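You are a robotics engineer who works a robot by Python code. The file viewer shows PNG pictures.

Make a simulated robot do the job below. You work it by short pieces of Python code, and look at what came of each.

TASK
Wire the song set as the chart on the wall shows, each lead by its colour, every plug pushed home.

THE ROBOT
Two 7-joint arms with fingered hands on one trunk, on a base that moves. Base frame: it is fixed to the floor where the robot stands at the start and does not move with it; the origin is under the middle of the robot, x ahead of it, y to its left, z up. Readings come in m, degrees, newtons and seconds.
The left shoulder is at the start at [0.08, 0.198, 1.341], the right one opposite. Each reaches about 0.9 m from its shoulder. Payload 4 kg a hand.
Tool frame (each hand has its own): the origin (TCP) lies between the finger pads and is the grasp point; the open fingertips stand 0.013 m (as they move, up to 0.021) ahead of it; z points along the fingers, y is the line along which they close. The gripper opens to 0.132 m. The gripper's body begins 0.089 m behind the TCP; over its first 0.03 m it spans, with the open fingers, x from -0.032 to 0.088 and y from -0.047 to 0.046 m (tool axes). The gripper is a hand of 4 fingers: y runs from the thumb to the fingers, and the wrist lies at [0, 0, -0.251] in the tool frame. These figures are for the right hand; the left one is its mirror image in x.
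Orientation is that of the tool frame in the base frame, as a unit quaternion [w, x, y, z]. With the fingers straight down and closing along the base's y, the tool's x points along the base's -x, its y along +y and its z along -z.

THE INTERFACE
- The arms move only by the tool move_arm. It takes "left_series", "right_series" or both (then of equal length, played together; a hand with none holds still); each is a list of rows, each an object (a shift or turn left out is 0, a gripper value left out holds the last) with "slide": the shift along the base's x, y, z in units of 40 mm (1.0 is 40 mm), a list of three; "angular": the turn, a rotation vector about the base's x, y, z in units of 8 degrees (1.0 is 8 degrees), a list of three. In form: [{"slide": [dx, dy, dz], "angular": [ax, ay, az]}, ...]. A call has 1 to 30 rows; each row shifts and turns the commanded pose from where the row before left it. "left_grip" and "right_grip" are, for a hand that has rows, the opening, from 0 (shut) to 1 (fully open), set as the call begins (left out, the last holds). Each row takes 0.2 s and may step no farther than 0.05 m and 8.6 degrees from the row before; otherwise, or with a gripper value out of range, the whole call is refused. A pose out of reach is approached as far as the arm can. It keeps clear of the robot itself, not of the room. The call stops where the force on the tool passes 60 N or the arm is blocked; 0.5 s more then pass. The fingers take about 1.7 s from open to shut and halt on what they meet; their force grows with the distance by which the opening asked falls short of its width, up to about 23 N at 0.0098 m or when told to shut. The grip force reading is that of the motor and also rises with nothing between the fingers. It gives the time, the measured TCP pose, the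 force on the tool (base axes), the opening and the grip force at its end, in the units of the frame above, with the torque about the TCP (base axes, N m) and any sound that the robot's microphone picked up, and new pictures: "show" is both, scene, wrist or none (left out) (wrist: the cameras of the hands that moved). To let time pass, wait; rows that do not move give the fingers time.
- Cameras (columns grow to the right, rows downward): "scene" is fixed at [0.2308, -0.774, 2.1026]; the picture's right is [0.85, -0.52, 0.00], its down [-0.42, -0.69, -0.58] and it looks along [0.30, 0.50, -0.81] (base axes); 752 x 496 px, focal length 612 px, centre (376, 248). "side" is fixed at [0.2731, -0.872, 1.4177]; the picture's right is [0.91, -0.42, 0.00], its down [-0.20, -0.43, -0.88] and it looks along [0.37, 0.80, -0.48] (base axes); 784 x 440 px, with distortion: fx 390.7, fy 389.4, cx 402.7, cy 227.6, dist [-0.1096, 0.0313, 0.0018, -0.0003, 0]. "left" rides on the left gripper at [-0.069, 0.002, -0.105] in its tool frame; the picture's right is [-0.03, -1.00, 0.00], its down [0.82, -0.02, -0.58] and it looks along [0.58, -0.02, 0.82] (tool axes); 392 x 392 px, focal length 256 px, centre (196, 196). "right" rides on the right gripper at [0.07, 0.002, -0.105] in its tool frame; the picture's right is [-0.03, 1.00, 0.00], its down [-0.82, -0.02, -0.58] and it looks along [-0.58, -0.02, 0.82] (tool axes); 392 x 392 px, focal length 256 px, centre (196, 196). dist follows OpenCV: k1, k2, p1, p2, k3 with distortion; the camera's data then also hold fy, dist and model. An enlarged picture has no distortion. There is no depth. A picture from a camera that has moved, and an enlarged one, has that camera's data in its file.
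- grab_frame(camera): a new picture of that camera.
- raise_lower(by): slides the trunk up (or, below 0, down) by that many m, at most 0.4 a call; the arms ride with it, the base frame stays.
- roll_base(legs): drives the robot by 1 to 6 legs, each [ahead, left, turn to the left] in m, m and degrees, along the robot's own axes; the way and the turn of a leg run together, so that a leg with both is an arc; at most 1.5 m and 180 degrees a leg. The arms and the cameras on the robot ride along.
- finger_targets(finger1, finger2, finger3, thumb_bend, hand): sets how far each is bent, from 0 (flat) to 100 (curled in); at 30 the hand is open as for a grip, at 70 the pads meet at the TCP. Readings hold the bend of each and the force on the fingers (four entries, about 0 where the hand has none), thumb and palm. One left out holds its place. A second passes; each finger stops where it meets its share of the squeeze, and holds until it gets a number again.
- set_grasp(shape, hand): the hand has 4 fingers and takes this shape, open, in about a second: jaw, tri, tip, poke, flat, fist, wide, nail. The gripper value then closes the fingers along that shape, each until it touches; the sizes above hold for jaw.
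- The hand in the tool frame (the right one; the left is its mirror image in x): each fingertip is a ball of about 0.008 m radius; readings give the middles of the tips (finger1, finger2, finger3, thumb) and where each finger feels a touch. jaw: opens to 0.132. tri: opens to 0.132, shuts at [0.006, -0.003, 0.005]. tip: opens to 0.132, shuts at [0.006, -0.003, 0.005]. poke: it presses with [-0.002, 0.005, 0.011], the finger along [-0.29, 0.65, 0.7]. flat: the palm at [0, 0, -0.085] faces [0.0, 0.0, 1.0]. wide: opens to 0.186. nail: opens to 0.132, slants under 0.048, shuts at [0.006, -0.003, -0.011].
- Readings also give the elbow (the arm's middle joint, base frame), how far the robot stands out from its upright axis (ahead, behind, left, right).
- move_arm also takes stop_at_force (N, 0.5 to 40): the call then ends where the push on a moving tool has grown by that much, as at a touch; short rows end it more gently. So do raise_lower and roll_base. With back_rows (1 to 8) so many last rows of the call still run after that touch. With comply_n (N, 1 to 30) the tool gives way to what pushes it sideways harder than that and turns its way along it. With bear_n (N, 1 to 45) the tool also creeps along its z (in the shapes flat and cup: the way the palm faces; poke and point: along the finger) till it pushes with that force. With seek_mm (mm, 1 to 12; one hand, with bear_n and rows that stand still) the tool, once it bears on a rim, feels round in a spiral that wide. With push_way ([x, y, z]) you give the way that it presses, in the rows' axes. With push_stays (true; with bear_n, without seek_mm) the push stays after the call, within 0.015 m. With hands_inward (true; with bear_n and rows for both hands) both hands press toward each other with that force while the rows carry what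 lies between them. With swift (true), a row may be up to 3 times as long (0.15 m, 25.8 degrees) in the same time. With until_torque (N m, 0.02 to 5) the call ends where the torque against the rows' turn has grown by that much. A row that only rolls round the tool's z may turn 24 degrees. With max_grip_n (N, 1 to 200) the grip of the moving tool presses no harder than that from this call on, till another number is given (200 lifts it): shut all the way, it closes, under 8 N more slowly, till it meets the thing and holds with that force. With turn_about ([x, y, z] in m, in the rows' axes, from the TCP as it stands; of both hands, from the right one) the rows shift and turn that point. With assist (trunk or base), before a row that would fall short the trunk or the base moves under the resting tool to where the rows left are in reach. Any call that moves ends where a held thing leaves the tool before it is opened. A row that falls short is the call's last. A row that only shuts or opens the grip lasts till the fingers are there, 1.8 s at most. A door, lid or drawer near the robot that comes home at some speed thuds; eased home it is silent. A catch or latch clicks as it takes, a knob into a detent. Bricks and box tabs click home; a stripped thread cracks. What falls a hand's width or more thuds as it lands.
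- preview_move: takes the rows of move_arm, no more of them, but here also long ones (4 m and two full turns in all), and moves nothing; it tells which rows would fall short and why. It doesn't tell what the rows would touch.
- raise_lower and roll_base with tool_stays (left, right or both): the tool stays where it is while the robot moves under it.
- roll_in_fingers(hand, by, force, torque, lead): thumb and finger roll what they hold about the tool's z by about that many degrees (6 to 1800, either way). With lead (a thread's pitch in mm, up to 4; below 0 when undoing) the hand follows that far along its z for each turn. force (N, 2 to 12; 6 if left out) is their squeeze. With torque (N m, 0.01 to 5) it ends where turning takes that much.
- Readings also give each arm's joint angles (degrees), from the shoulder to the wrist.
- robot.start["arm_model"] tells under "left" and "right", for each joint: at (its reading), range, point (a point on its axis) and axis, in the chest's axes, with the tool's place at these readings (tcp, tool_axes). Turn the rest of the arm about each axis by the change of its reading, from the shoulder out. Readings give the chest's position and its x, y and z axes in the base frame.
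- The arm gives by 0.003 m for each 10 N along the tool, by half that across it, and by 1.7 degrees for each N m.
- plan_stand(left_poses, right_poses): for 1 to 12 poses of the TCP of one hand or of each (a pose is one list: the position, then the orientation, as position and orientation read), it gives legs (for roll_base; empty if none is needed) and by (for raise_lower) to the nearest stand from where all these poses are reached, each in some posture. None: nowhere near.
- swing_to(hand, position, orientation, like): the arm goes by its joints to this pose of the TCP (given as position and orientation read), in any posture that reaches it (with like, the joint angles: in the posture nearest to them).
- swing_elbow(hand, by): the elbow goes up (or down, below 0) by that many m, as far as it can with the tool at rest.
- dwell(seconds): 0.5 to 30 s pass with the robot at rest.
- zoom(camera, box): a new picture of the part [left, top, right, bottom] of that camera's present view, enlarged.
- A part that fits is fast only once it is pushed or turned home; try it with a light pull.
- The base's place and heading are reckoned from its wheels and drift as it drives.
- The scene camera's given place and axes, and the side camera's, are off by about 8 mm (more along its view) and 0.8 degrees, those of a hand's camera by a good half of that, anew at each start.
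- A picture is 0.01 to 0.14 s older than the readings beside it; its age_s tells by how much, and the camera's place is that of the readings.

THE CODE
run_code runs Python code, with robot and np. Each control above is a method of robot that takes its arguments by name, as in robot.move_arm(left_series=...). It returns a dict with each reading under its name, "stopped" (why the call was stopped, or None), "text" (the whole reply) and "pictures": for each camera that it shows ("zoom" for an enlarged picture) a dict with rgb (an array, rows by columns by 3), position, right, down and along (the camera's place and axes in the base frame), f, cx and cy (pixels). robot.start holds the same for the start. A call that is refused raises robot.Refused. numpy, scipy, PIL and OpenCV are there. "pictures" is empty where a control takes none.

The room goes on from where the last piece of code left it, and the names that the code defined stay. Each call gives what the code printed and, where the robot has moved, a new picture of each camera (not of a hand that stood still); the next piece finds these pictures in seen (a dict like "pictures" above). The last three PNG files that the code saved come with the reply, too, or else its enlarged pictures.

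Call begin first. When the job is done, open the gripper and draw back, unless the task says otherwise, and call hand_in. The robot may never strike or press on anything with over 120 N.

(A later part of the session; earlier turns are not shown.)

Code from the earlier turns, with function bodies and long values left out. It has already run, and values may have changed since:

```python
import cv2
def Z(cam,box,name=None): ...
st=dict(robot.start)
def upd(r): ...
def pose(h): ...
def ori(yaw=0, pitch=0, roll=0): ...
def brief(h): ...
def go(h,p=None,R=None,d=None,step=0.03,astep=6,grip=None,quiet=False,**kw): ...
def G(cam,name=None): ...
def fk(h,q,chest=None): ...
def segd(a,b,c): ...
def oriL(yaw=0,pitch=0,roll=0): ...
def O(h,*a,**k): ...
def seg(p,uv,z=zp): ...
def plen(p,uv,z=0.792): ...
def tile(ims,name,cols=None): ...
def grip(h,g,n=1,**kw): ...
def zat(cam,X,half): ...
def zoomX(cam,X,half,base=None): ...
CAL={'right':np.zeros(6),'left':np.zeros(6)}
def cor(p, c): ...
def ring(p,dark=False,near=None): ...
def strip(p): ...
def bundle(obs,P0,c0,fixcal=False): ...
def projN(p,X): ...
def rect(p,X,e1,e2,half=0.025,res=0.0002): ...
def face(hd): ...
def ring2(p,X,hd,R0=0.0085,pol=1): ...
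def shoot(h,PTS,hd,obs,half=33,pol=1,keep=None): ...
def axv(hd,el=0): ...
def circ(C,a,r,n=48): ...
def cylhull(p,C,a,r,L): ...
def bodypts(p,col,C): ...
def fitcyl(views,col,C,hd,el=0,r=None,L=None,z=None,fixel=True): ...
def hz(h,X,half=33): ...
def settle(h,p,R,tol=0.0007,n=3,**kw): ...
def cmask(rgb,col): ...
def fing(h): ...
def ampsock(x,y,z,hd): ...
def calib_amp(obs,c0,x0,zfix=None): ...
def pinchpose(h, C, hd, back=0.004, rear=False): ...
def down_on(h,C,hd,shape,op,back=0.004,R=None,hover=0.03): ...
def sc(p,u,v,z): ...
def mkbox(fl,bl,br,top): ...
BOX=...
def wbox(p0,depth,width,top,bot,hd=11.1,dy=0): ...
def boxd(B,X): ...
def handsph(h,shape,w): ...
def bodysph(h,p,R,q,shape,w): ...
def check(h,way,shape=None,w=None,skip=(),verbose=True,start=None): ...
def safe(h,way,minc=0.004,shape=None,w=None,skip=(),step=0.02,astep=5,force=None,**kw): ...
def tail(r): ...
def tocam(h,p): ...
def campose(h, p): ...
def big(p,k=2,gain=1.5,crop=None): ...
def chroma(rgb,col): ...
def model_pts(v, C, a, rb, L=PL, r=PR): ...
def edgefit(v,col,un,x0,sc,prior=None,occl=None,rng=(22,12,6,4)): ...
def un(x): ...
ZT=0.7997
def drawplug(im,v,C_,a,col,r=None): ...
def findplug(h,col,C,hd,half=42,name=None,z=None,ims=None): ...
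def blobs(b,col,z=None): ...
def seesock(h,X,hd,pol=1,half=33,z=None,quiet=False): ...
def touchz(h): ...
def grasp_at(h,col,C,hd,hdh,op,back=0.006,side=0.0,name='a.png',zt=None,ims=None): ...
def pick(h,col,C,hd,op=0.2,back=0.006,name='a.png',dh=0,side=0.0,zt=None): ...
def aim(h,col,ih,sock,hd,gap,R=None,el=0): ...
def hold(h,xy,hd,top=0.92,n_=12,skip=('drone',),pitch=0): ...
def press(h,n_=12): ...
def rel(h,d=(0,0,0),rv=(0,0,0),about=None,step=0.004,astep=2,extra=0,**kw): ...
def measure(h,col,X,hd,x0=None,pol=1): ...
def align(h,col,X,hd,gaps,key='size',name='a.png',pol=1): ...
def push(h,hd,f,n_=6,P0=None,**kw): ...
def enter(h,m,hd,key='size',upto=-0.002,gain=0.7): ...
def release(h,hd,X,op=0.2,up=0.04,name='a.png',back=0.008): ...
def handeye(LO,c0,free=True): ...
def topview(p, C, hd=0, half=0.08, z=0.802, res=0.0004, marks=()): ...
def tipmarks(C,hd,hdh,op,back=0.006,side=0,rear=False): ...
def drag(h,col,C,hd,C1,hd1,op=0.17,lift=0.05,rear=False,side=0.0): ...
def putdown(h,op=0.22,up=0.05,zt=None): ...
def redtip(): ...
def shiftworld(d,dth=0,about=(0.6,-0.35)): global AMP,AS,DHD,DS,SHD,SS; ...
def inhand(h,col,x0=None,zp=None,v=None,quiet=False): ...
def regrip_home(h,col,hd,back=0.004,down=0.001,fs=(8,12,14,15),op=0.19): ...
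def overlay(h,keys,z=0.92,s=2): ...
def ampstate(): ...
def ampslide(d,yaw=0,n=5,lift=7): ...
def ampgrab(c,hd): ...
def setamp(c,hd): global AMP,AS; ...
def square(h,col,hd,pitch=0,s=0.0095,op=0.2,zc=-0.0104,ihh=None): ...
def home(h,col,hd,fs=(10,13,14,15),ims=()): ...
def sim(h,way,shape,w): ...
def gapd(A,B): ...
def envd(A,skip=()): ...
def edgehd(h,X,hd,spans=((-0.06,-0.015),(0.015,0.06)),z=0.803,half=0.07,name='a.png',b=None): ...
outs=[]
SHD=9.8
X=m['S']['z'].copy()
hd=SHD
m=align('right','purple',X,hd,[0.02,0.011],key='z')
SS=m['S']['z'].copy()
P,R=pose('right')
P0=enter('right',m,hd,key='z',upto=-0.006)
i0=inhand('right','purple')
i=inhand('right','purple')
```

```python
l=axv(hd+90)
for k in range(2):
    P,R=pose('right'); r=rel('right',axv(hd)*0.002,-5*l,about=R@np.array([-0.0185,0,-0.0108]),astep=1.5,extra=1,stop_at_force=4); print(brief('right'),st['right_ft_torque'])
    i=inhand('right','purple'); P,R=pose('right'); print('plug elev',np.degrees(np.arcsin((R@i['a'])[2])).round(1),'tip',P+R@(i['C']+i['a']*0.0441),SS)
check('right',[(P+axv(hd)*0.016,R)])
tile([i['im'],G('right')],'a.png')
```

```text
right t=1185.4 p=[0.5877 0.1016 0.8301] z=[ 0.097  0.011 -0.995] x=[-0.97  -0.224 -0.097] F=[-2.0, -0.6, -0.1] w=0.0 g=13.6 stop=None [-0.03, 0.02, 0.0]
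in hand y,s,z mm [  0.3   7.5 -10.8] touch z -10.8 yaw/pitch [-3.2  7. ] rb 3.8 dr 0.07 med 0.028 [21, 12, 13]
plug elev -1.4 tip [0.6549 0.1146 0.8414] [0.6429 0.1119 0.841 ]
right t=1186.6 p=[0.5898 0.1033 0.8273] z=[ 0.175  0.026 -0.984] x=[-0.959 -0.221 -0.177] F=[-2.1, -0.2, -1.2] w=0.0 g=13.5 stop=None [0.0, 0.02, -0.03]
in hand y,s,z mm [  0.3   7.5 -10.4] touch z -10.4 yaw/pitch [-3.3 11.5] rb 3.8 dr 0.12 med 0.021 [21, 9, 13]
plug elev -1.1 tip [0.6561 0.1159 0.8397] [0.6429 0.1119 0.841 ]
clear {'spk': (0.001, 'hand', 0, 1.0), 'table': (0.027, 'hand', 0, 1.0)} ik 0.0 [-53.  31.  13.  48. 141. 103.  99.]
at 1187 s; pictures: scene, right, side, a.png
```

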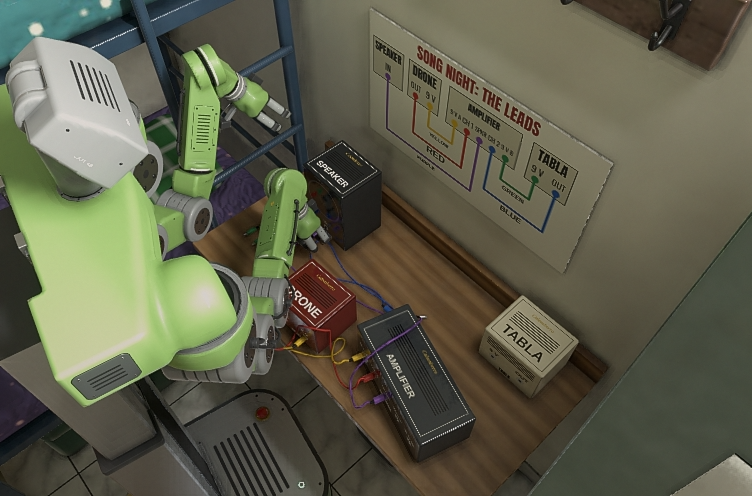

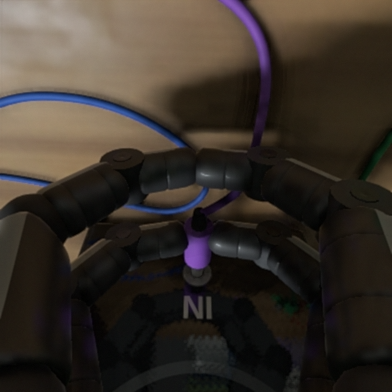

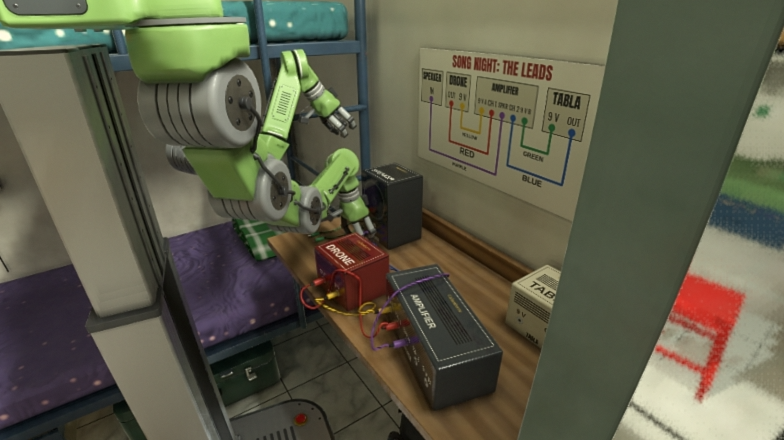

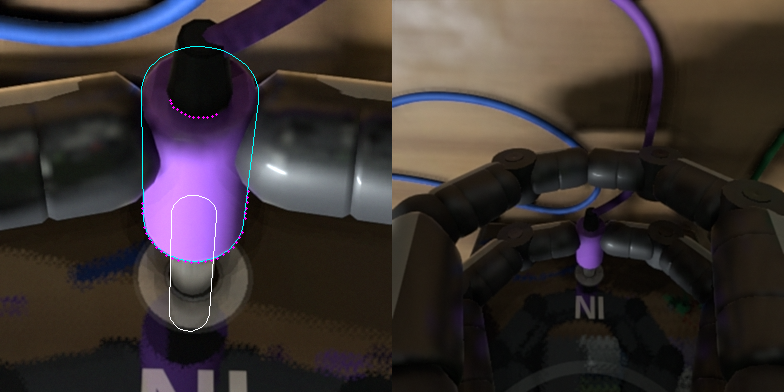

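```python
ref=Z('scene',[295,130,395,260])
P,R=pose('right'); r=rel('right',[0,0,0],-3*l,about=R@np.array([-0.0185,0,-0.0108]),astep=1.5,extra=1,stop_at_force=4)
grip('right',0,n=4,max_grip_n=20)
P1=pose('right')[0]
for f in (7,9):
    sn=push('right',hd,f,6,P1)
i=inhand('right','purple'); P,R=pose('right'); print('plug elev',np.degrees(np.arcsin((R@i['a'])[2])).round(1),'tip',P+R@(i['C']+i['a']*0.0441),SS); fing('right')
def moved(a,b,box):
    l,t,r_,b_=box; A=cv2.cvtColor(a['rgb'],cv2.COLOR_RGB2GRAY).astype(np.float32); B=cv2.cvtColor(b['rgb'],cv2.COLOR_RGB2GRAY).astype(np.float32)
    M=cv2.matchTemplate(B,A[t:b_,l:r_],cv2.TM_CCOEFF_NORMED); _,mx,_,loc=cv2.minMaxLoc(M); return loc[0]-l,loc[1]-t,round(mx,2)
cur=Z('scene',[295,130,395,260]); tile([i['im'],big(ref,1),big(cur,1)],'a.png'); print(ref['rgb'].shape)
```

```text
push 7 travel mm [ 2.  -0.3  0.9] F mean [-4.3  0.6 -1.4] now -4.0 None   | stops so far: 2
push 9 travel mm [ 6.3 -0.2 -0.9] F mean [-5.3  0.7 -1.7] now -7.8 None   | stops so far: 2
in hand y,s,z mm [ 0.5  9.2 -8.9] touch z -8.7 yaw/pitch [-3.5 14.1] rb 3.9 dr 0.25 med 0.033 [21, 7, 13]
plug elev -0.3 tip [0.6653 0.1162 0.8395] [0.6429 0.1119 0.841 ]
  tips [[0.0183, 0.005, -0.0101], [-0.0175, 0.0121, -0.0121], [-0.018, -0.0121, -0.0121], [0.018, -0.0063, -0.0105]] ff [0.0, 16.6, 15.9, 0.0, 0.0, 0.1] bend [76.0, 73.0, 73.0, 83.0] touch [None, [-0.0189, 0.0073, -0.0095], [-0.0204, -0.0055, -0.009], None]
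(496, 752, 3)
at 1191 s; pictures: scene, right, side
```

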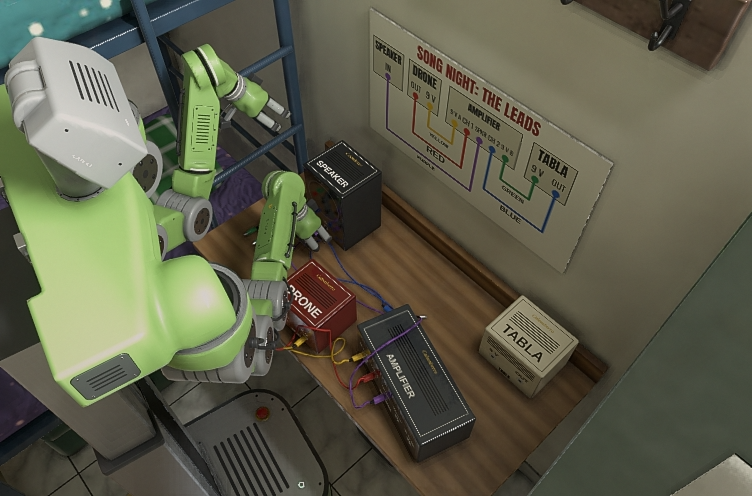

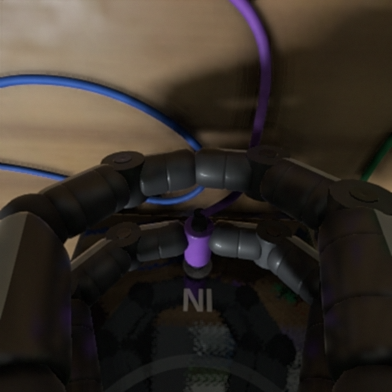

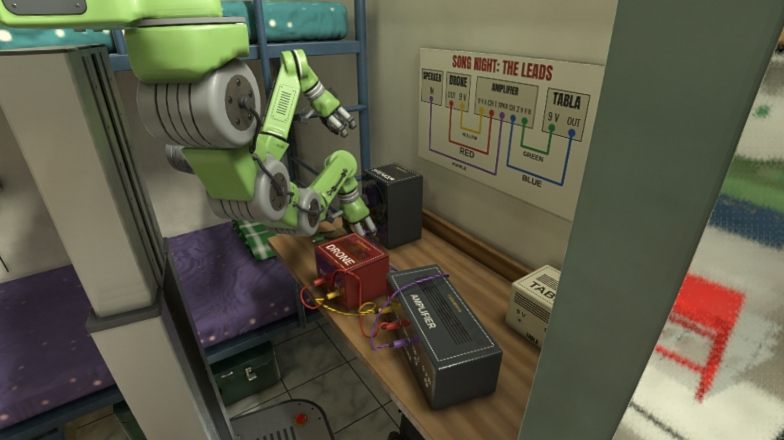

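```python
def spkmove():
    cur=Z('scene',[295,130,395,260]); return moved(ref,cur,(300,50,500,220))
print(spkmove())
P1=pose('right')[0]
for f in (12,13,14):
    sn=push('right',hd,f,5,P1); mv=spkmove(); print(mv)
    if sn or abs(mv[0])+abs(mv[1])>5: break
i=inhand('right','purple'); P,R=pose('right'); print('tip',P+R@(i['C']+i['a']*0.0441),SS); fing('right'); tile([i['im'],G('right')],'b.png')
```

```text
(0, 0, 1.0)
push 12 travel mm [ 1.9  0.6 -0.7] F mean [-9.8  1.1 -1.8] now -11.6 None   | stops so far: 2
(0, 0, 1.0)
push 13 travel mm [ 2.1  0.5 -0.8] F mean [-11.9   1.3  -1.1] now -11.8 None   | stops so far: 2
(0, 0, 1.0)
push 14 travel mm [ 4.5  0.3 -0.7] F mean [-10.4   0.6  -1.2] now -9.9 None   | stops so far: 2
(0, 0, 1.0)
in hand y,s,z mm [ 0.6  8.6 -9.2] touch z -9.1 yaw/pitch [-3.8 13.8] rb 3.9 dr 0.2 med 0.025 [21, 7, 12]
tip [0.669  0.1171 0.8394] [0.6429 0.1119 0.841 ]
  tips [[0.0183, 0.005, -0.0101], [-0.0175, 0.0121, -0.0121], [-0.018, -0.0121, -0.0121], [0.018, -0.0063, -0.0105]] ff [0.0, 17.4, 16.8, 0.1, 0.1, 0.0] bend [76.0, 73.0, 73.0, 83.0] touch [None, [-0.0185, 0.0077, -0.0102], [-0.0193, -0.0065, -0.0091], None]
at 1195 s; pictures: scene, right, side, b.png
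```

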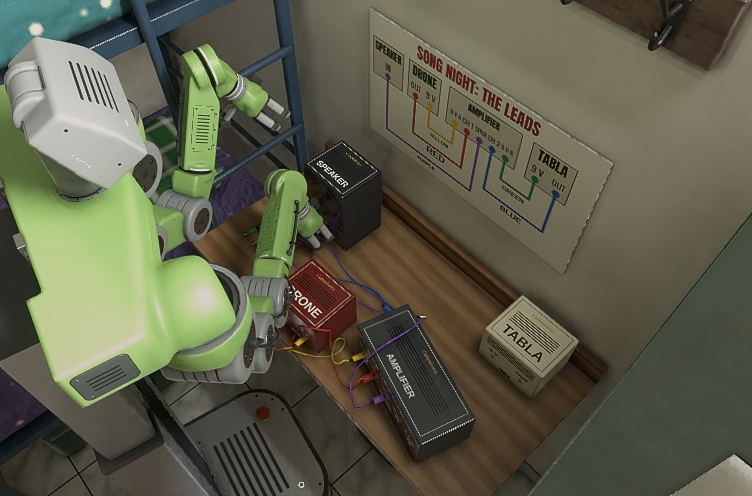

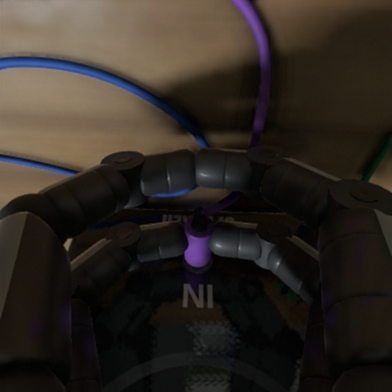

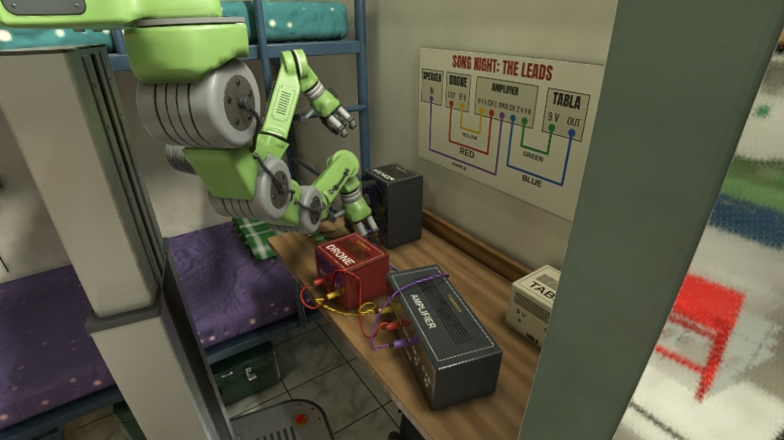

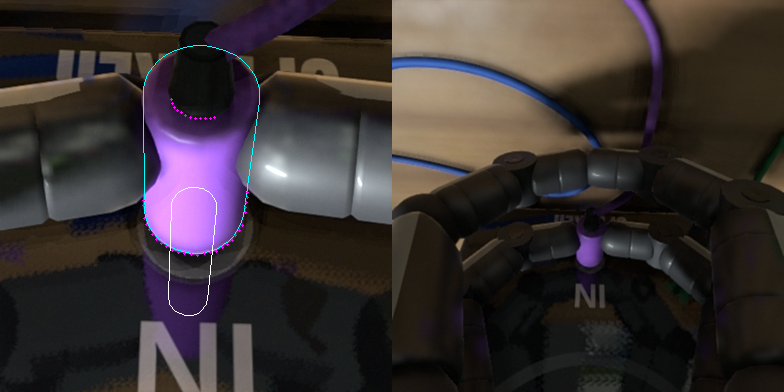

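```python
P1=pose('right')[0]
for f in (14,14,15):
    sn=push('right',hd,f,5,P1); mv=spkmove(); print(mv)
    if sn or abs(mv[0])+abs(mv[1])>5: break
i=inhand('right','purple'); P,R=pose('right'); print('tip',P+R@(i['C']+i['a']*0.0441),SS); fing('right'); tile([i['im'],G('right')],'b.png')
```

```text
push 14 travel mm [ 6.5 -1.1  0.4] F mean [-10.2   0.9  -1.4] now -9.1 None   | heard: snap | stops so far: 2
(0, 0, 1.0)
in hand y,s,z mm [ 0.6  8.3 -9.2] touch z -8.9 yaw/pitch [-3.7 14.7] rb 4.0 dr 0.16 med 0.035 [21, 6, 12]
tip [0.6753 0.1172 0.839 ] [0.6429 0.1119 0.841 ]
  tips [[0.0183, 0.005, -0.0101], [-0.0175, 0.0121, -0.0121], [-0.018, -0.0121, -0.0121], [0.018, -0.0063, -0.0105]] ff [0.0, 17.4, 16.7, 0.0, 0.0, 0.0] bend [76.0, 73.0, 73.0, 83.0] touch [None, [-0.0188, 0.0071, -0.0096], [-0.0204, -0.0059, -0.0095], None]
at 1197 s; pictures: scene, right, side, b.png
```

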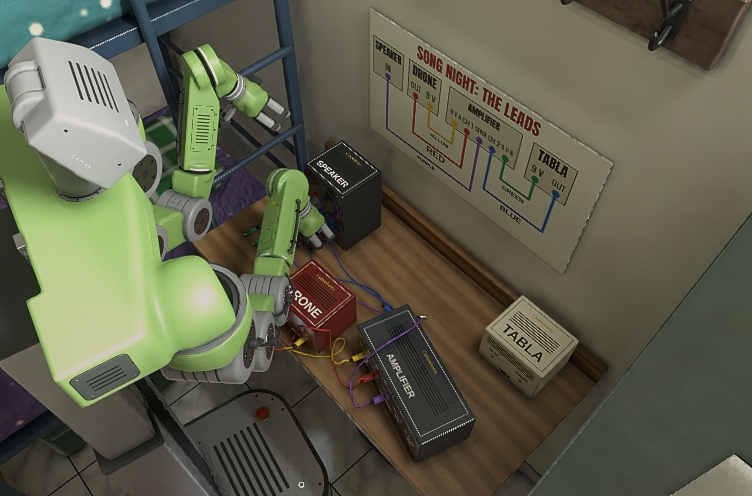

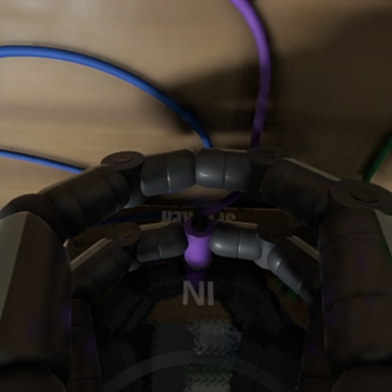

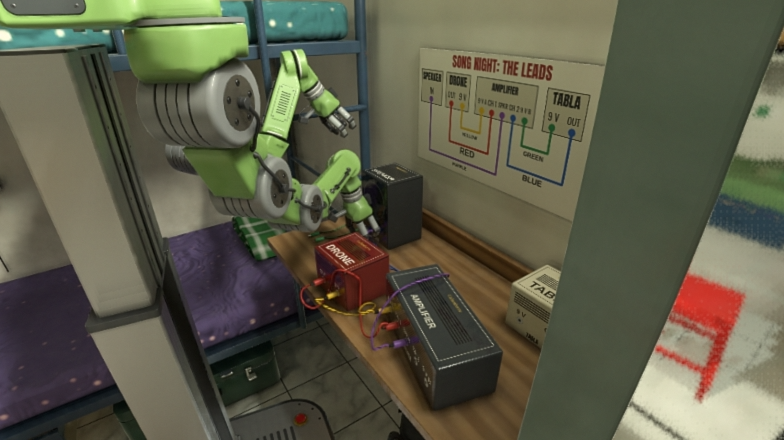

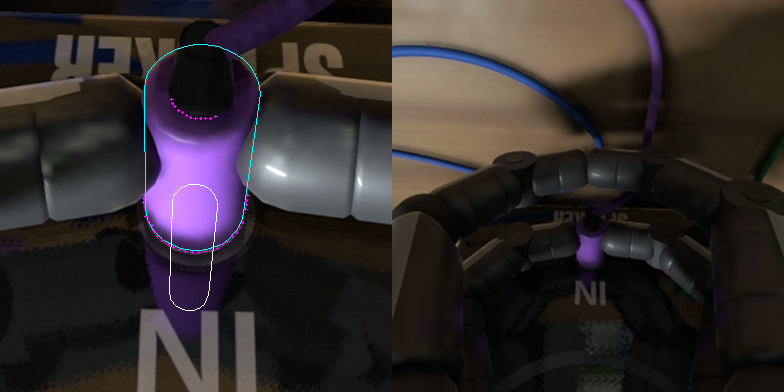

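```python
z=release('right',hd,SS,op=0.2,up=0.035,back=0.015)
assert safe('right',[((0.555,0.095,0.93),O('right',10,8)),((0.53,0.09,1.0),O('right',10,0))],step=0.012,force=4)
grip('right',0.8)
b=cor(G('right'),CAL['right']); bl=blobs(b,'green')
tile([big(z,1),topview(b,(0.56,0.17),0,half=0.15,res=0.0005)],'a.png')
```

```text
push 1 travel mm [0. 0. 0.] F mean [-3.5  1.6 -2.2] now -0.4 None   | stops so far: 2
pull [1.54, 2.28, -2.79] moved mm -1.2   | stops so far: 2
right t=1202.7 p=[0.5931 0.1017 0.8617] z=[ 0.231  0.038 -0.972] x=[-0.947 -0.221 -0.234] F=[0.2, 0.0, 0.6] w=0.0267 g=0.1 stop=None
clear {'drone': (0.031, 'hand', 0, 0.4), 'spk': (0.026, 'hand', 0, 0.2)} ik 0.0 [-56.  17.  51.  48. 112. 157.  68.]
right t=1209.7 p=[0.5286 0.0897 1.0004] z=[-0.002  0.002 -1.   ] x=[-0.985 -0.171  0.002] F=[-0.4, 0.8, -0.6] w=0.0267 g=0.1 stop=None err 1.5 mm 0.2 deg
green [0.4863 0.1941 0.8057] -169 424
green [0.482  0.2322 0.8057] -170 447
at 1211 s; pictures: scene, right, side, a.png
```

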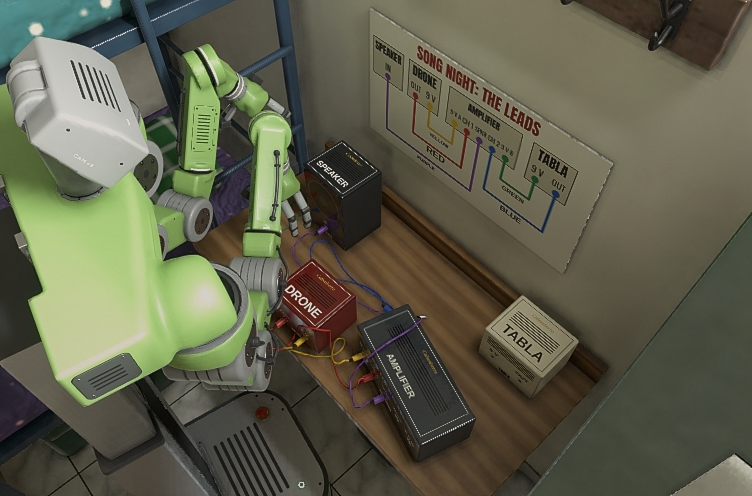

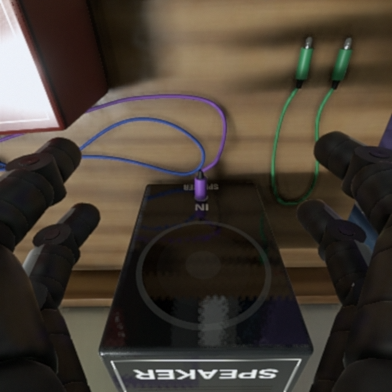

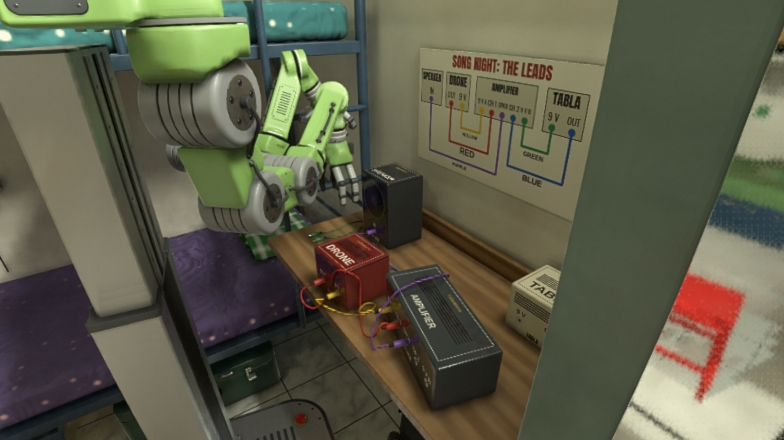

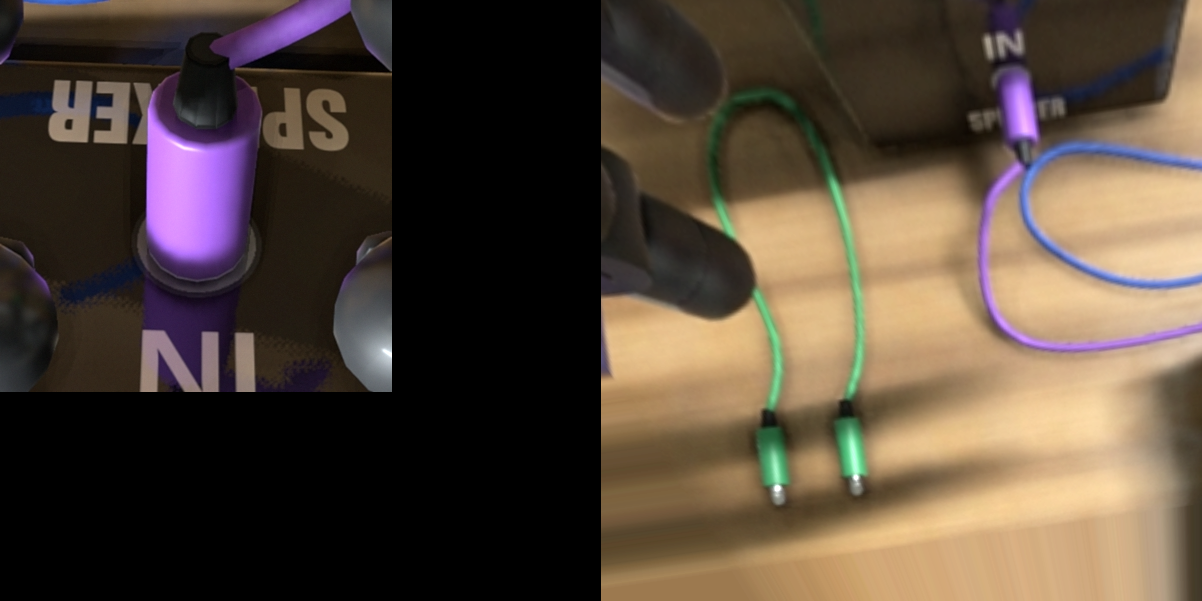

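```python
grip('right',0.25)
assert safe('right',[((0.56,-0.02,1.0),O('right',0)),((0.66,-0.15,1.0),O('right',-20)),((0.715,-0.20,0.95),O('right',-35))])
upd(robot.set_grasp(shape='jaw',hand='right')); grip('right',0.6)
b=cor(G('right'),CAL['right']); bl=blobs(b,'blue')
tile([topview(b,(0.71,-0.21),0,half=0.12,res=0.0004),overlay('right',('amp',),z=0.915)],'a.png')
```

```text
clear {} ik 0.0 [-15.   9.  54.  47. 124. 143.  84.]
right t=1218.5 p=[ 0.7138 -0.2005  0.9501] z=[ 0.006 -0.006 -1.   ] x=[-0.817  0.576 -0.009] F=[-0.3, -0.2, -0.4] w=0.0308 g=0.1 stop=None err 1.3 mm 0.5 deg
blue [ 0.6547 -0.1695  0.8067] 96 798
blue [ 0.6857 -0.209   0.8067] 144 550
blue [ 0.6473 -0.3994  0.8067] 54 142
at 1221 s; pictures: scene, right, side, a.png
```

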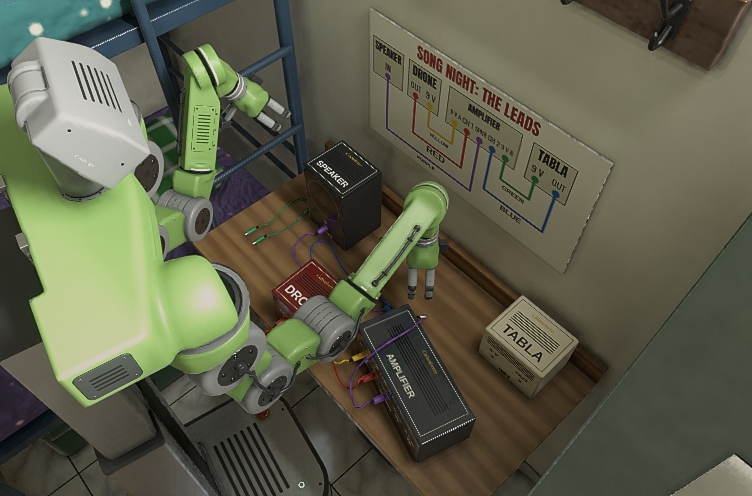

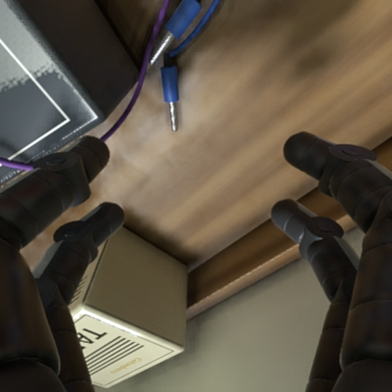

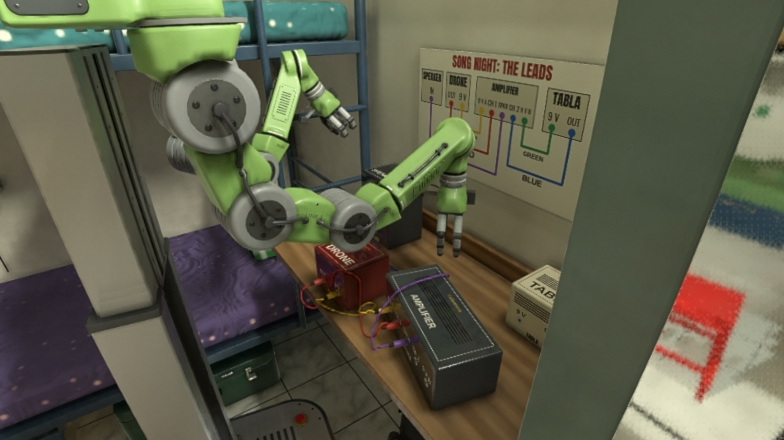

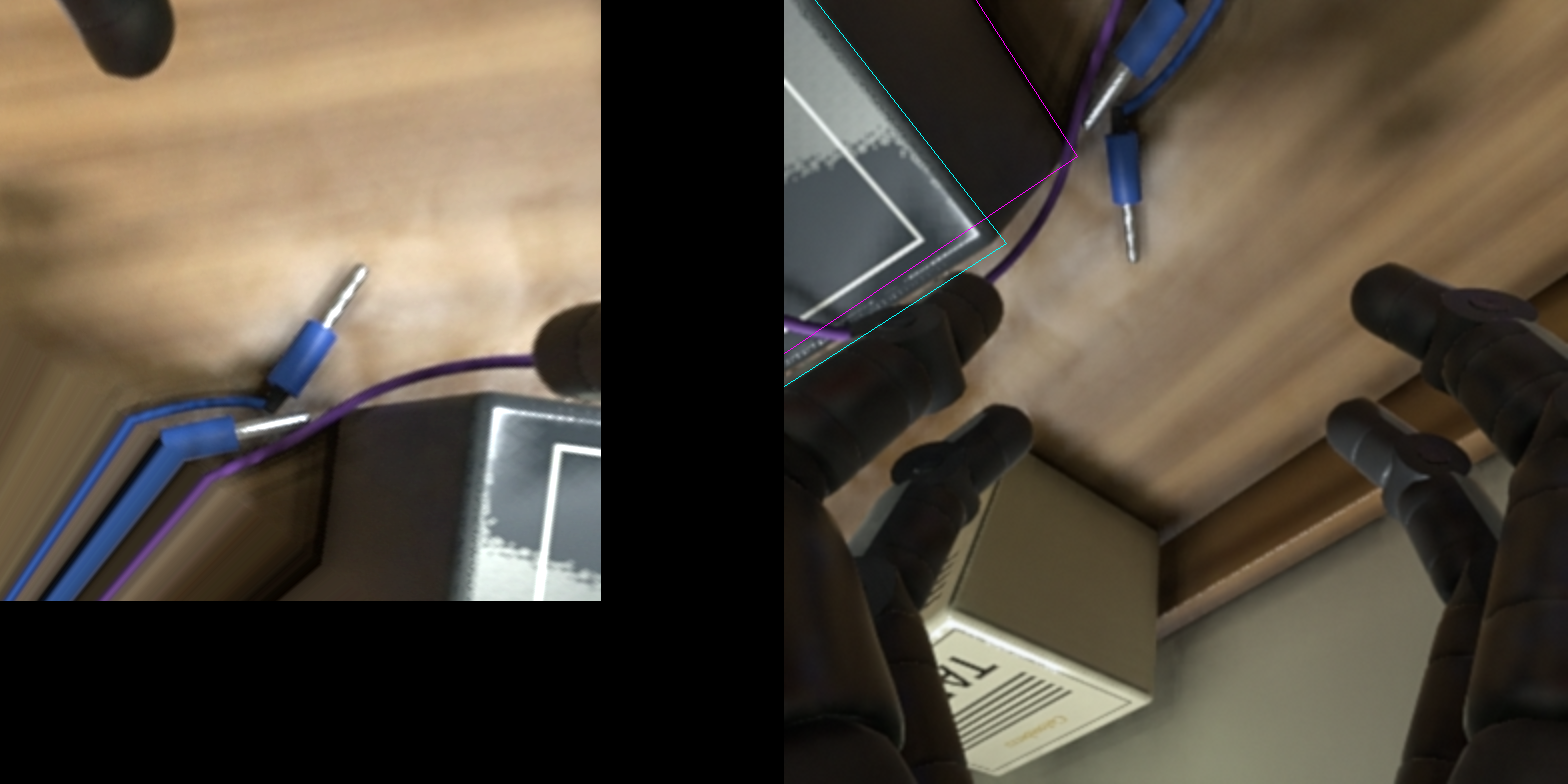

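```python
grip('right',0.3)
assert safe('right',[((0.728,-0.238,0.875),O('right',-34))],minc=0.003,force=4)
ims=[]; fB=findplug('right','blue',(0.686,-0.210),-34,half=50,ims=ims)
Cp=fB['C']+axv(fB['hd'])*0.032
ok=drag('right','blue',Cp,fB['hd'],(0.7856,-0.2595),-50,op=0.14,lift=0.05,rear=True)
if ok:
    grip('right',0.5)
    go('right',[0.745,-0.21,0.885],O('right',-50))
b=cor(G('right'),CAL['right']); bl=blobs(b,'blue')
tile(ims+[topview(b,(0.75,-0.22),-50,half=0.12,res=0.0004)],'a.png')
```

```text
clear {'amp': (0.008, 'hand', 0, 0.6)} ik 0.0 [-11.  15.  32.  58. 132. 131.  87.]
right t=1226.8 p=[ 0.7289 -0.2389  0.8742] z=[-0.003  0.003 -1.   ] x=[-0.826  0.563  0.004] F=[-0.8, -0.1, 0.2] w=0.0386 g=0.1 stop=None err 1.5 mm 0.4 deg
blue C [ 0.6869 -0.211   0.8067] hd -33.7 rms 0.138
clear {'amp': (0.007, 'hand', 1, 1.0)} ik 0.0 [ -6.  35.  16.  44. 141. 117. 106.]
right t=1232.1 p=[ 0.729  -0.2395  0.8161] z=[ 0.001 -0.002 -1.   ] x=[-0.833  0.553 -0.002] F=[0.6, -0.5, -1.3] w=0.0172 g=0.0 stop=None
  tips [[0.0183, 0.0162, 0.0051], [-0.018, 0.0171, 0.0051], [-0.0179, -0.0172, 0.0048], [0.0199, -0.0171, 0.005]] ff [0.0, 0.1, 0.0, 0.0, 0.0, 0.1] bend [65.0, 65.0, 65.0, 65.0] touch [None, [-0.0188, 0.0075, -0.0096], [-0.0194, -0.0059, -0.0083], None]
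right t=1235.1 p=[ 0.7289 -0.2392  0.8164] z=[ 0.002 -0.001 -1.   ] x=[-0.833  0.553 -0.002] F=[1.2, 0.7, 3.0] w=0.0 g=6.9 stop=None
  tips [[0.0173, 0.0056, 0.0035], [-0.0177, 0.0071, 0.005], [-0.0173, -0.0046, 0.0052], [0.0191, -0.0045, 0.0038]] ff [0.1, 0.0, 0.0, 0.1, 0.0, 0.0] bend [71.0, 71.0, 71.0, 71.0] touch [None, [-0.0188, 0.0075, -0.0096], [-0.0194, -0.0059, -0.0083], None]
right t=1237.5 p=[ 0.7964 -0.2717  0.8163] z=[-0.007 -0.006 -1.   ] x=[-0.639  0.77   0.   ] F=[0.3, -0.5, 0.6] w=0.0 g=6.6 stop=None err 2.1 mm 0.6 deg
  tips [[0.0177, 0.0043, 0.0035], [-0.0177, 0.0071, 0.005], [-0.0173, -0.0046, 0.0052], [0.0191, -0.0045, 0.0038]] ff [0.0, 0.0, 0.0, 0.1, 0.1, 0.0] bend [72.0, 71.0, 71.0, 70.0] touch [None, [-0.0188, 0.0075, -0.0096], [-0.0194, -0.0059, -0.0083], None]
right t=1239.8 p=[ 0.7964 -0.2735  0.8663] z=[-0.005 -0.006 -1.   ] x=[-0.641  0.768 -0.002] F=[0.0, -0.7, 0.5] w=0.0206 g=0.1 stop=None err 1.8 mm 0.0 deg
right t=1241.8 p=[ 0.7439 -0.2084  0.8847] z=[ 0.  0. -1.] x=[-0.64   0.768  0.   ] F=[0.1, 0.7, 0.8] w=0.0656 g=0.0 stop=None err 2.0 mm 0.2 deg
blue [ 0.6461 -0.1947  0.8067] 104 154
blue [ 0.6581 -0.1827  0.8067] -148 225
blue [ 0.6712 -0.1813  0.8067] 86 355
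blue [ 0.6859 -0.208   0.8067] 144 1168
blue [ 0.6563 -0.2212  0.8067] 108 98
blue [ 0.6605 -0.2341  0.8067] 102 156
at 1242 s; pictures: scene, right, side, a.png
```

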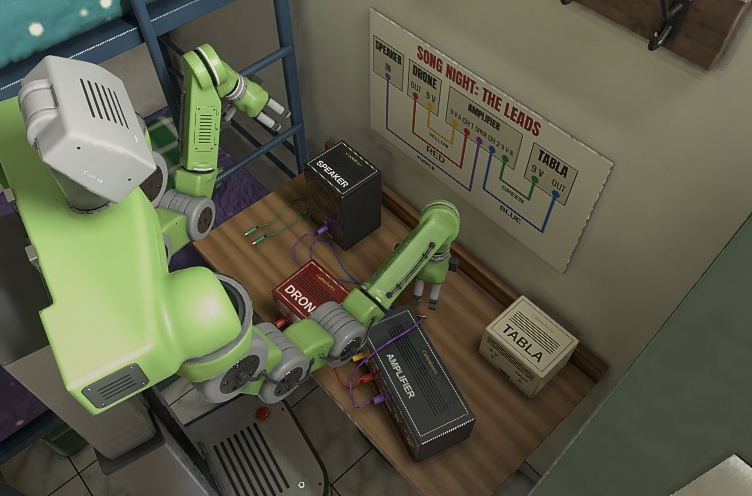

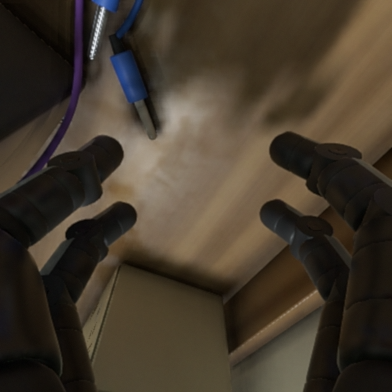

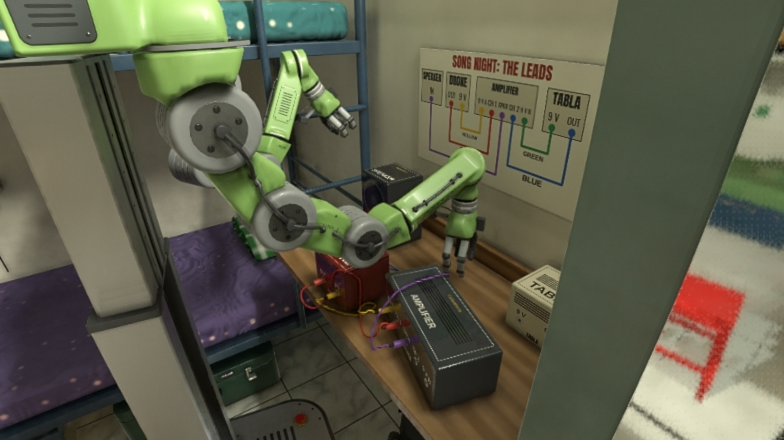

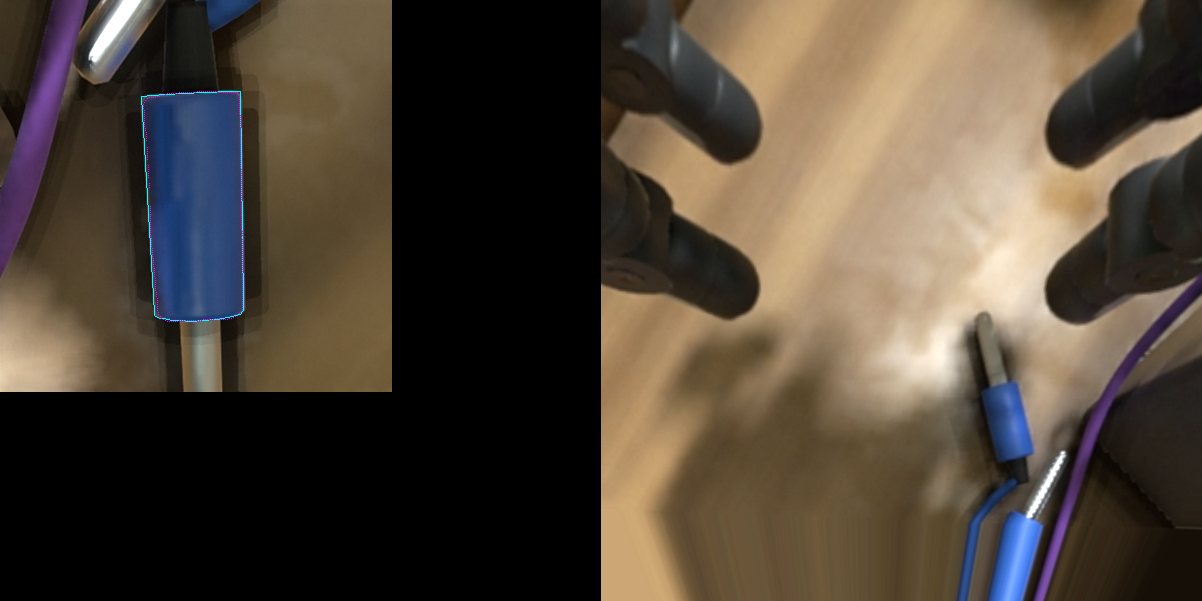

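```python
fB=findplug('right','blue',(0.686,-0.210),-34,half=50)
pinB=fB['C']+axv(fB['hd'])*0.007
def leanpose(pinB,hh,ro,op):
    R=ori(hh,0,ro); w=op*0.132/2+0.008
    t=np.r_[pinB[:2],0]-R@np.array([0.018,0,0.005]); t[2]=ZT+0.008+w*abs(np.sin(np.radians(ro)))+(-R@np.array([0.018,0,0.005]))[2]+0.0005
    return t,R
for hh in(-34,-25,-15):
    for ro in(0,-10,-20):
        t,R=leanpose(pinB,hh,ro,0.18); S_=handsph('right','jaw',0.18*0.132); X=S_[:,:3]@R.T+t; d=boxd(BOX['amp'],X)-S_[:,3]; i_=np.argmin(d)
        print(hh,ro,round(float(d[i_]),4),S_[i_].round(3),t.round(3),R[:,2].round(2))
```

```text
blue C [ 0.6862 -0.2085  0.8067] hd -36.3 rms 0.069
-34 0 -0.0124 [ 0.018 -0.043 -0.042  0.013] [ 0.707 -0.223  0.813] [ 0.  0. -1.]
-34 -10 -0.0084 [ 0.018 -0.043 -0.042  0.013] [ 0.707 -0.222  0.817] [-0.1  -0.14 -0.98]
-34 -20 -0.0039 [ 0.018 -0.043 -0.042  0.013] [ 0.708 -0.221  0.82 ] [-0.19 -0.28 -0.94]
-25 0 -0.0062 [ 0.018 -0.043 -0.042  0.013] [ 0.708 -0.22   0.813] [ 0.  0. -1.]
-25 -10 -0.0034 [ 0.018 -0.043 -0.042  0.013] [ 0.709 -0.219  0.817] [-0.07 -0.16 -0.98]
-25 -20 -0.0003 [ 0.018 -0.043 -0.042  0.013] [ 0.709 -0.219  0.82 ] [-0.14 -0.31 -0.94]
-15 0 -0.0009 [ 0.018 -0.03  -0.102  0.017] [ 0.709 -0.217  0.813] [ 0.  0. -1.]
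-15 -10 0.0024 [ 0.018 -0.043 -0.042  0.013] [ 0.709 -0.216  0.817] [-0.04 -0.17 -0.98]
-15 -20 0.0038 [ 0.018 -0.043 -0.042  0.013] [ 0.71  -0.216  0.82 ] [-0.09 -0.33 -0.94]
at 1242 s; pictures: 1558_zoom.png
```

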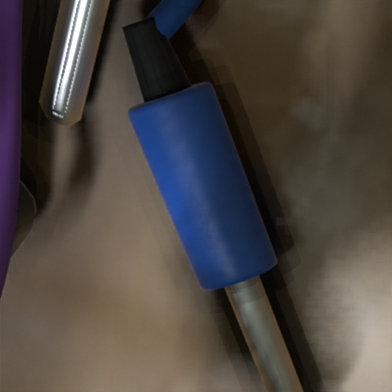

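```python
pinB=fB['C']+axv(fB['hd'])*0.004
best=None
for hh in(-10,-5,0):
    for ro in(-8,-12,-16):
        t,R=leanpose(pinB,hh,ro,0.22); S_=handsph('right','jaw',0.22*0.132); X=S_[:,:3]@R.T+t; d=boxd(BOX['amp'],X)-S_[:,3]; i_=np.argmin(d)
        print(hh,ro,round(float(d[i_]),4),S_[i_].round(3))
t,R=leanpose(pinB,-7,-12,0.22)
grip('right',0.22)
assert safe('right',[(t+[0.02,0.01,0.07],R),(t+[0.004,0,0.03],R),(t+[0,0,0.004],R)],minc=0.003,skip=('table',),step=0.008,force=3)
z=hz('right',fB['C'],70); tile([big(z,1),G('right')],'a.png'); fing('right')
```

```text
-10 -8 0.0008 [ 0.018 -0.03  -0.102  0.017]
-10 -12 0.0029 [ 0.018 -0.044 -0.042  0.013]
-10 -16 0.0031 [ 0.018 -0.044 -0.042  0.013]
-5 -8 0.0021 [ 0.018 -0.03  -0.102  0.017]
-5 -12 0.0045 [ 0.018 -0.03  -0.102  0.017]
-5 -16 0.0053 [ 0.018 -0.039 -0.066  0.013]
0 -8 0.0033 [ 0.018 -0.03  -0.102  0.017]
0 -12 0.0051 [ 0.018 -0.03  -0.102  0.017]
0 -16 0.0068 [ 0.018 -0.039 -0.066  0.013]
clear {'amp': (0.005, 'hand', 2, 1.0)} ik 0.0 [-20.  19.  24.  57. 121. 132.  66.]
right t=1249.2 p=[ 0.7068 -0.2135  0.8201] z=[-0.024 -0.21  -0.977] x=[-0.992  0.128 -0.004] F=[1.1, -0.2, -0.4] w=0.0286 g=0.0 stop=None err 2.3 mm 0.5 deg
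  tips [[0.0181, 0.022, 0.0047], [-0.0183, 0.0225, 0.0048], [-0.018, -0.0209, 0.005], [0.0195, -0.0225, 0.0048]] ff [0.0, 0.0, 0.1, 0.0, 0.0, 0.0] bend [61.0, 61.0, 61.0, 61.0] touch [None, [-0.0188, 0.0075, -0.0096], [-0.0194, -0.0059, -0.0083], None]
at 1249 s; pictures: scene, right, side, a.png
```

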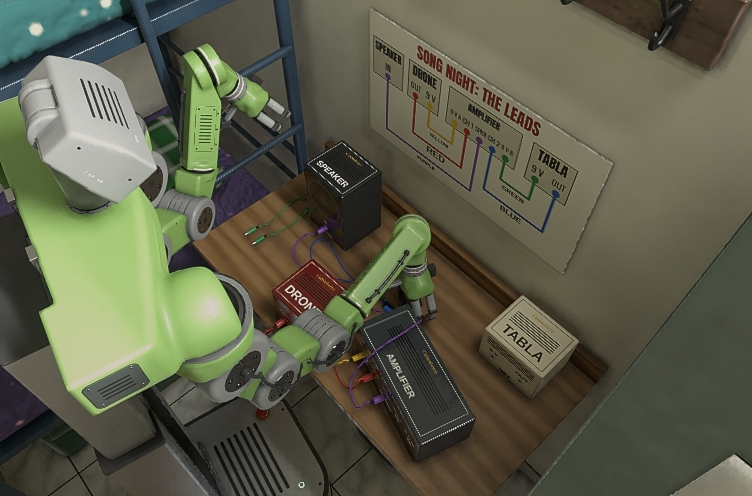

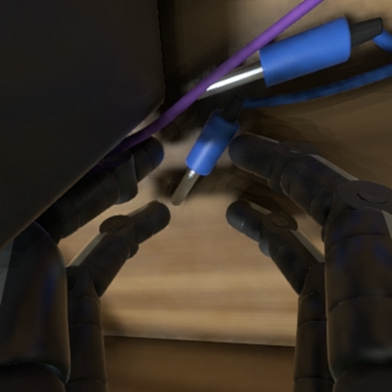

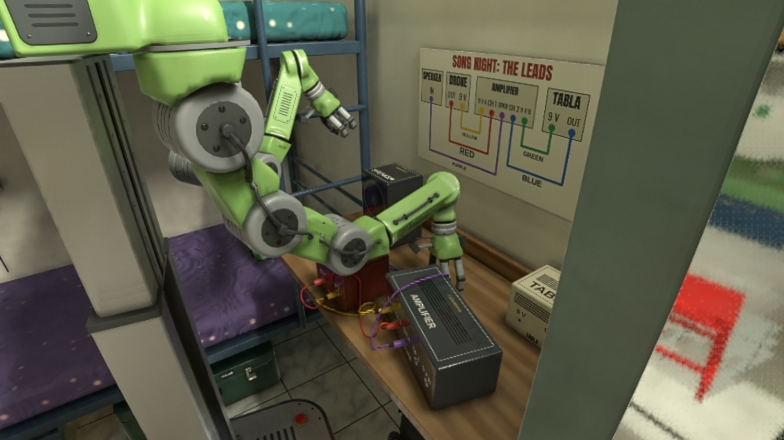

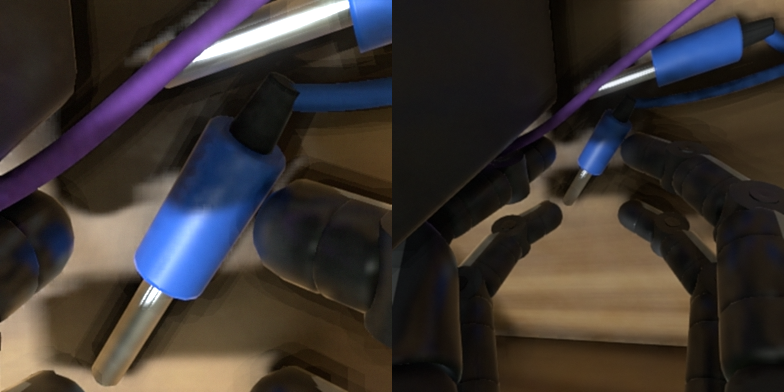

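```python
rel('right',[0,0.001,-0.003],step=0.001,stop_at_force=2.5); print(brief('right'))
grip('right',0,n=8,max_grip_n=7); print(brief('right')); fing('right')
z0=hz('right',fB['C'],70)
if min(st['right_finger forces'][0],st['right_finger forces'][4])>2:
    P,R=pose('right')
    go('right',P+[0.03,-0.005,0.0005],R,step=0.006,stop_at_force=5); fing('right')
    t1=pinchpose('right',np.array([0.768,-0.238,ZT]),-42,-0.036); t1[2]=ZT+0.0155
    go('right',t1,O('right',-42),step=0.008,astep=4,stop_at_force=6); fing('right')
    grip('right',0.2,max_grip_n=200); go('right',d=[0,0,0.05],step=0.015)
    grip('right',0.5); go('right',[0.745,-0.21,0.885],O('right',-50))
b=cor(G('right'),CAL['right']); bl=blobs(b,'blue')
tile([big(z0,1),topview(b,(0.75,-0.22),-50,half=0.12,res=0.0004)],'a.png')
```

```text
right t=1250.8 p=[ 0.7061 -0.2121  0.8185] z=[-0.023 -0.208 -0.978] x=[-0.992  0.128 -0.004] F=[-0.3, 0.7, 0.1] w=0.029 g=0.0 stop=stopped in row 4 (right hand): the force on the tool changed by as much as was asked; the commanded pose now lies on the row's line, as far along as the tool got
right t=1253.3 p=[ 0.7052 -0.2123  0.8183] z=[-0.024 -0.21  -0.977] x=[-0.992  0.128 -0.004] F=[0.4, -1.9, 2.1] w=0.0036 g=4.9 stop=None
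  tips [[0.0183, 0.0123, 0.005], [-0.0177, 0.0034, 0.0053], [-0.0185, -0.0083, 0.0044], [0.0186, -0.0101, 0.0045]] ff [3.7, 0.0, 0.0, 0.0, 4.2, 0.0] bend [68.0, 72.0, 70.0, 68.0] touch [[0.0191, 0.0067, 0.0077], None, None, [0.0181, -0.0049, 0.0078]]
right t=1254.9 p=[ 0.7358 -0.2177  0.8203] z=[-0.026 -0.208 -0.978] x=[-0.991  0.13  -0.002] F=[-0.6, 1.0, 4.1] w=0.003 g=4.9 stop=None err 1.7 mm 0.2 deg
  tips [[0.018, 0.01, 0.0041], [-0.0178, 0.002, 0.0045], [-0.0183, -0.0069, 0.0049], [0.0197, -0.0079, 0.0042]] ff [2.8, 0.1, 0.0, 0.1, 3.4, 0.1] bend [70.0, 72.0, 71.0, 69.0] touch [[0.0199, 0.0062, 0.0096], None, None, [0.019, -0.0037, 0.0079]]
right t=1256.5 p=[ 0.7518 -0.2265  0.8203] z=[-0.028 -0.143 -0.989] x=[-0.953  0.302 -0.016] F=[1.5, -0.7, 2.2] w=0.0033 g=4.8 stop=stopped in row 5 (right hand): the force on the tool changed by as much as was asked; the commanded pose now lies on the row's line, as far along as the tool got err 38.1 mm 25.7 deg
  tips [[0.0173, 0.009, 0.0045], [-0.0178, 0.002, 0.0045], [-0.0183, -0.0069, 0.0049], [0.0197, -0.0079, 0.0042]] ff [2.8, 0.0, 0.1, 0.1, 3.3, 0.0] bend [70.0, 72.0, 70.0, 69.0] touch [[0.0216, 0.0059, 0.0114], None, None, [0.0177, -0.004, 0.0097]]
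right t=1259.0 p=[ 0.7502 -0.2259  0.8702] z=[-0.028 -0.143 -0.989] x=[-0.953  0.302 -0.016] F=[-1.0, -0.2, 0.1] w=0.0269 g=0.1 stop=None err 1.2 mm 0.0 deg
right t=1261.6 p=[ 0.7464 -0.2114  0.8851] z=[ 0.002 -0.001 -1.   ] x=[-0.639  0.77  -0.002] F=[-0.7, 0.0, 0.2] w=0.0654 g=0.0 stop=None err 2.0 mm 0.3 deg
blue [ 0.6479 -0.1948  0.8067] 113 111
blue [ 0.6585 -0.1844  0.8067] -140 72
blue [ 0.6947 -0.1643  0.8067] 114 250
blue [ 0.6579 -0.2203  0.8067] 88 78
blue [ 0.7255 -0.2212  0.8067] 158 832
at 1262 s; pictures: scene, right, side, a.png
```

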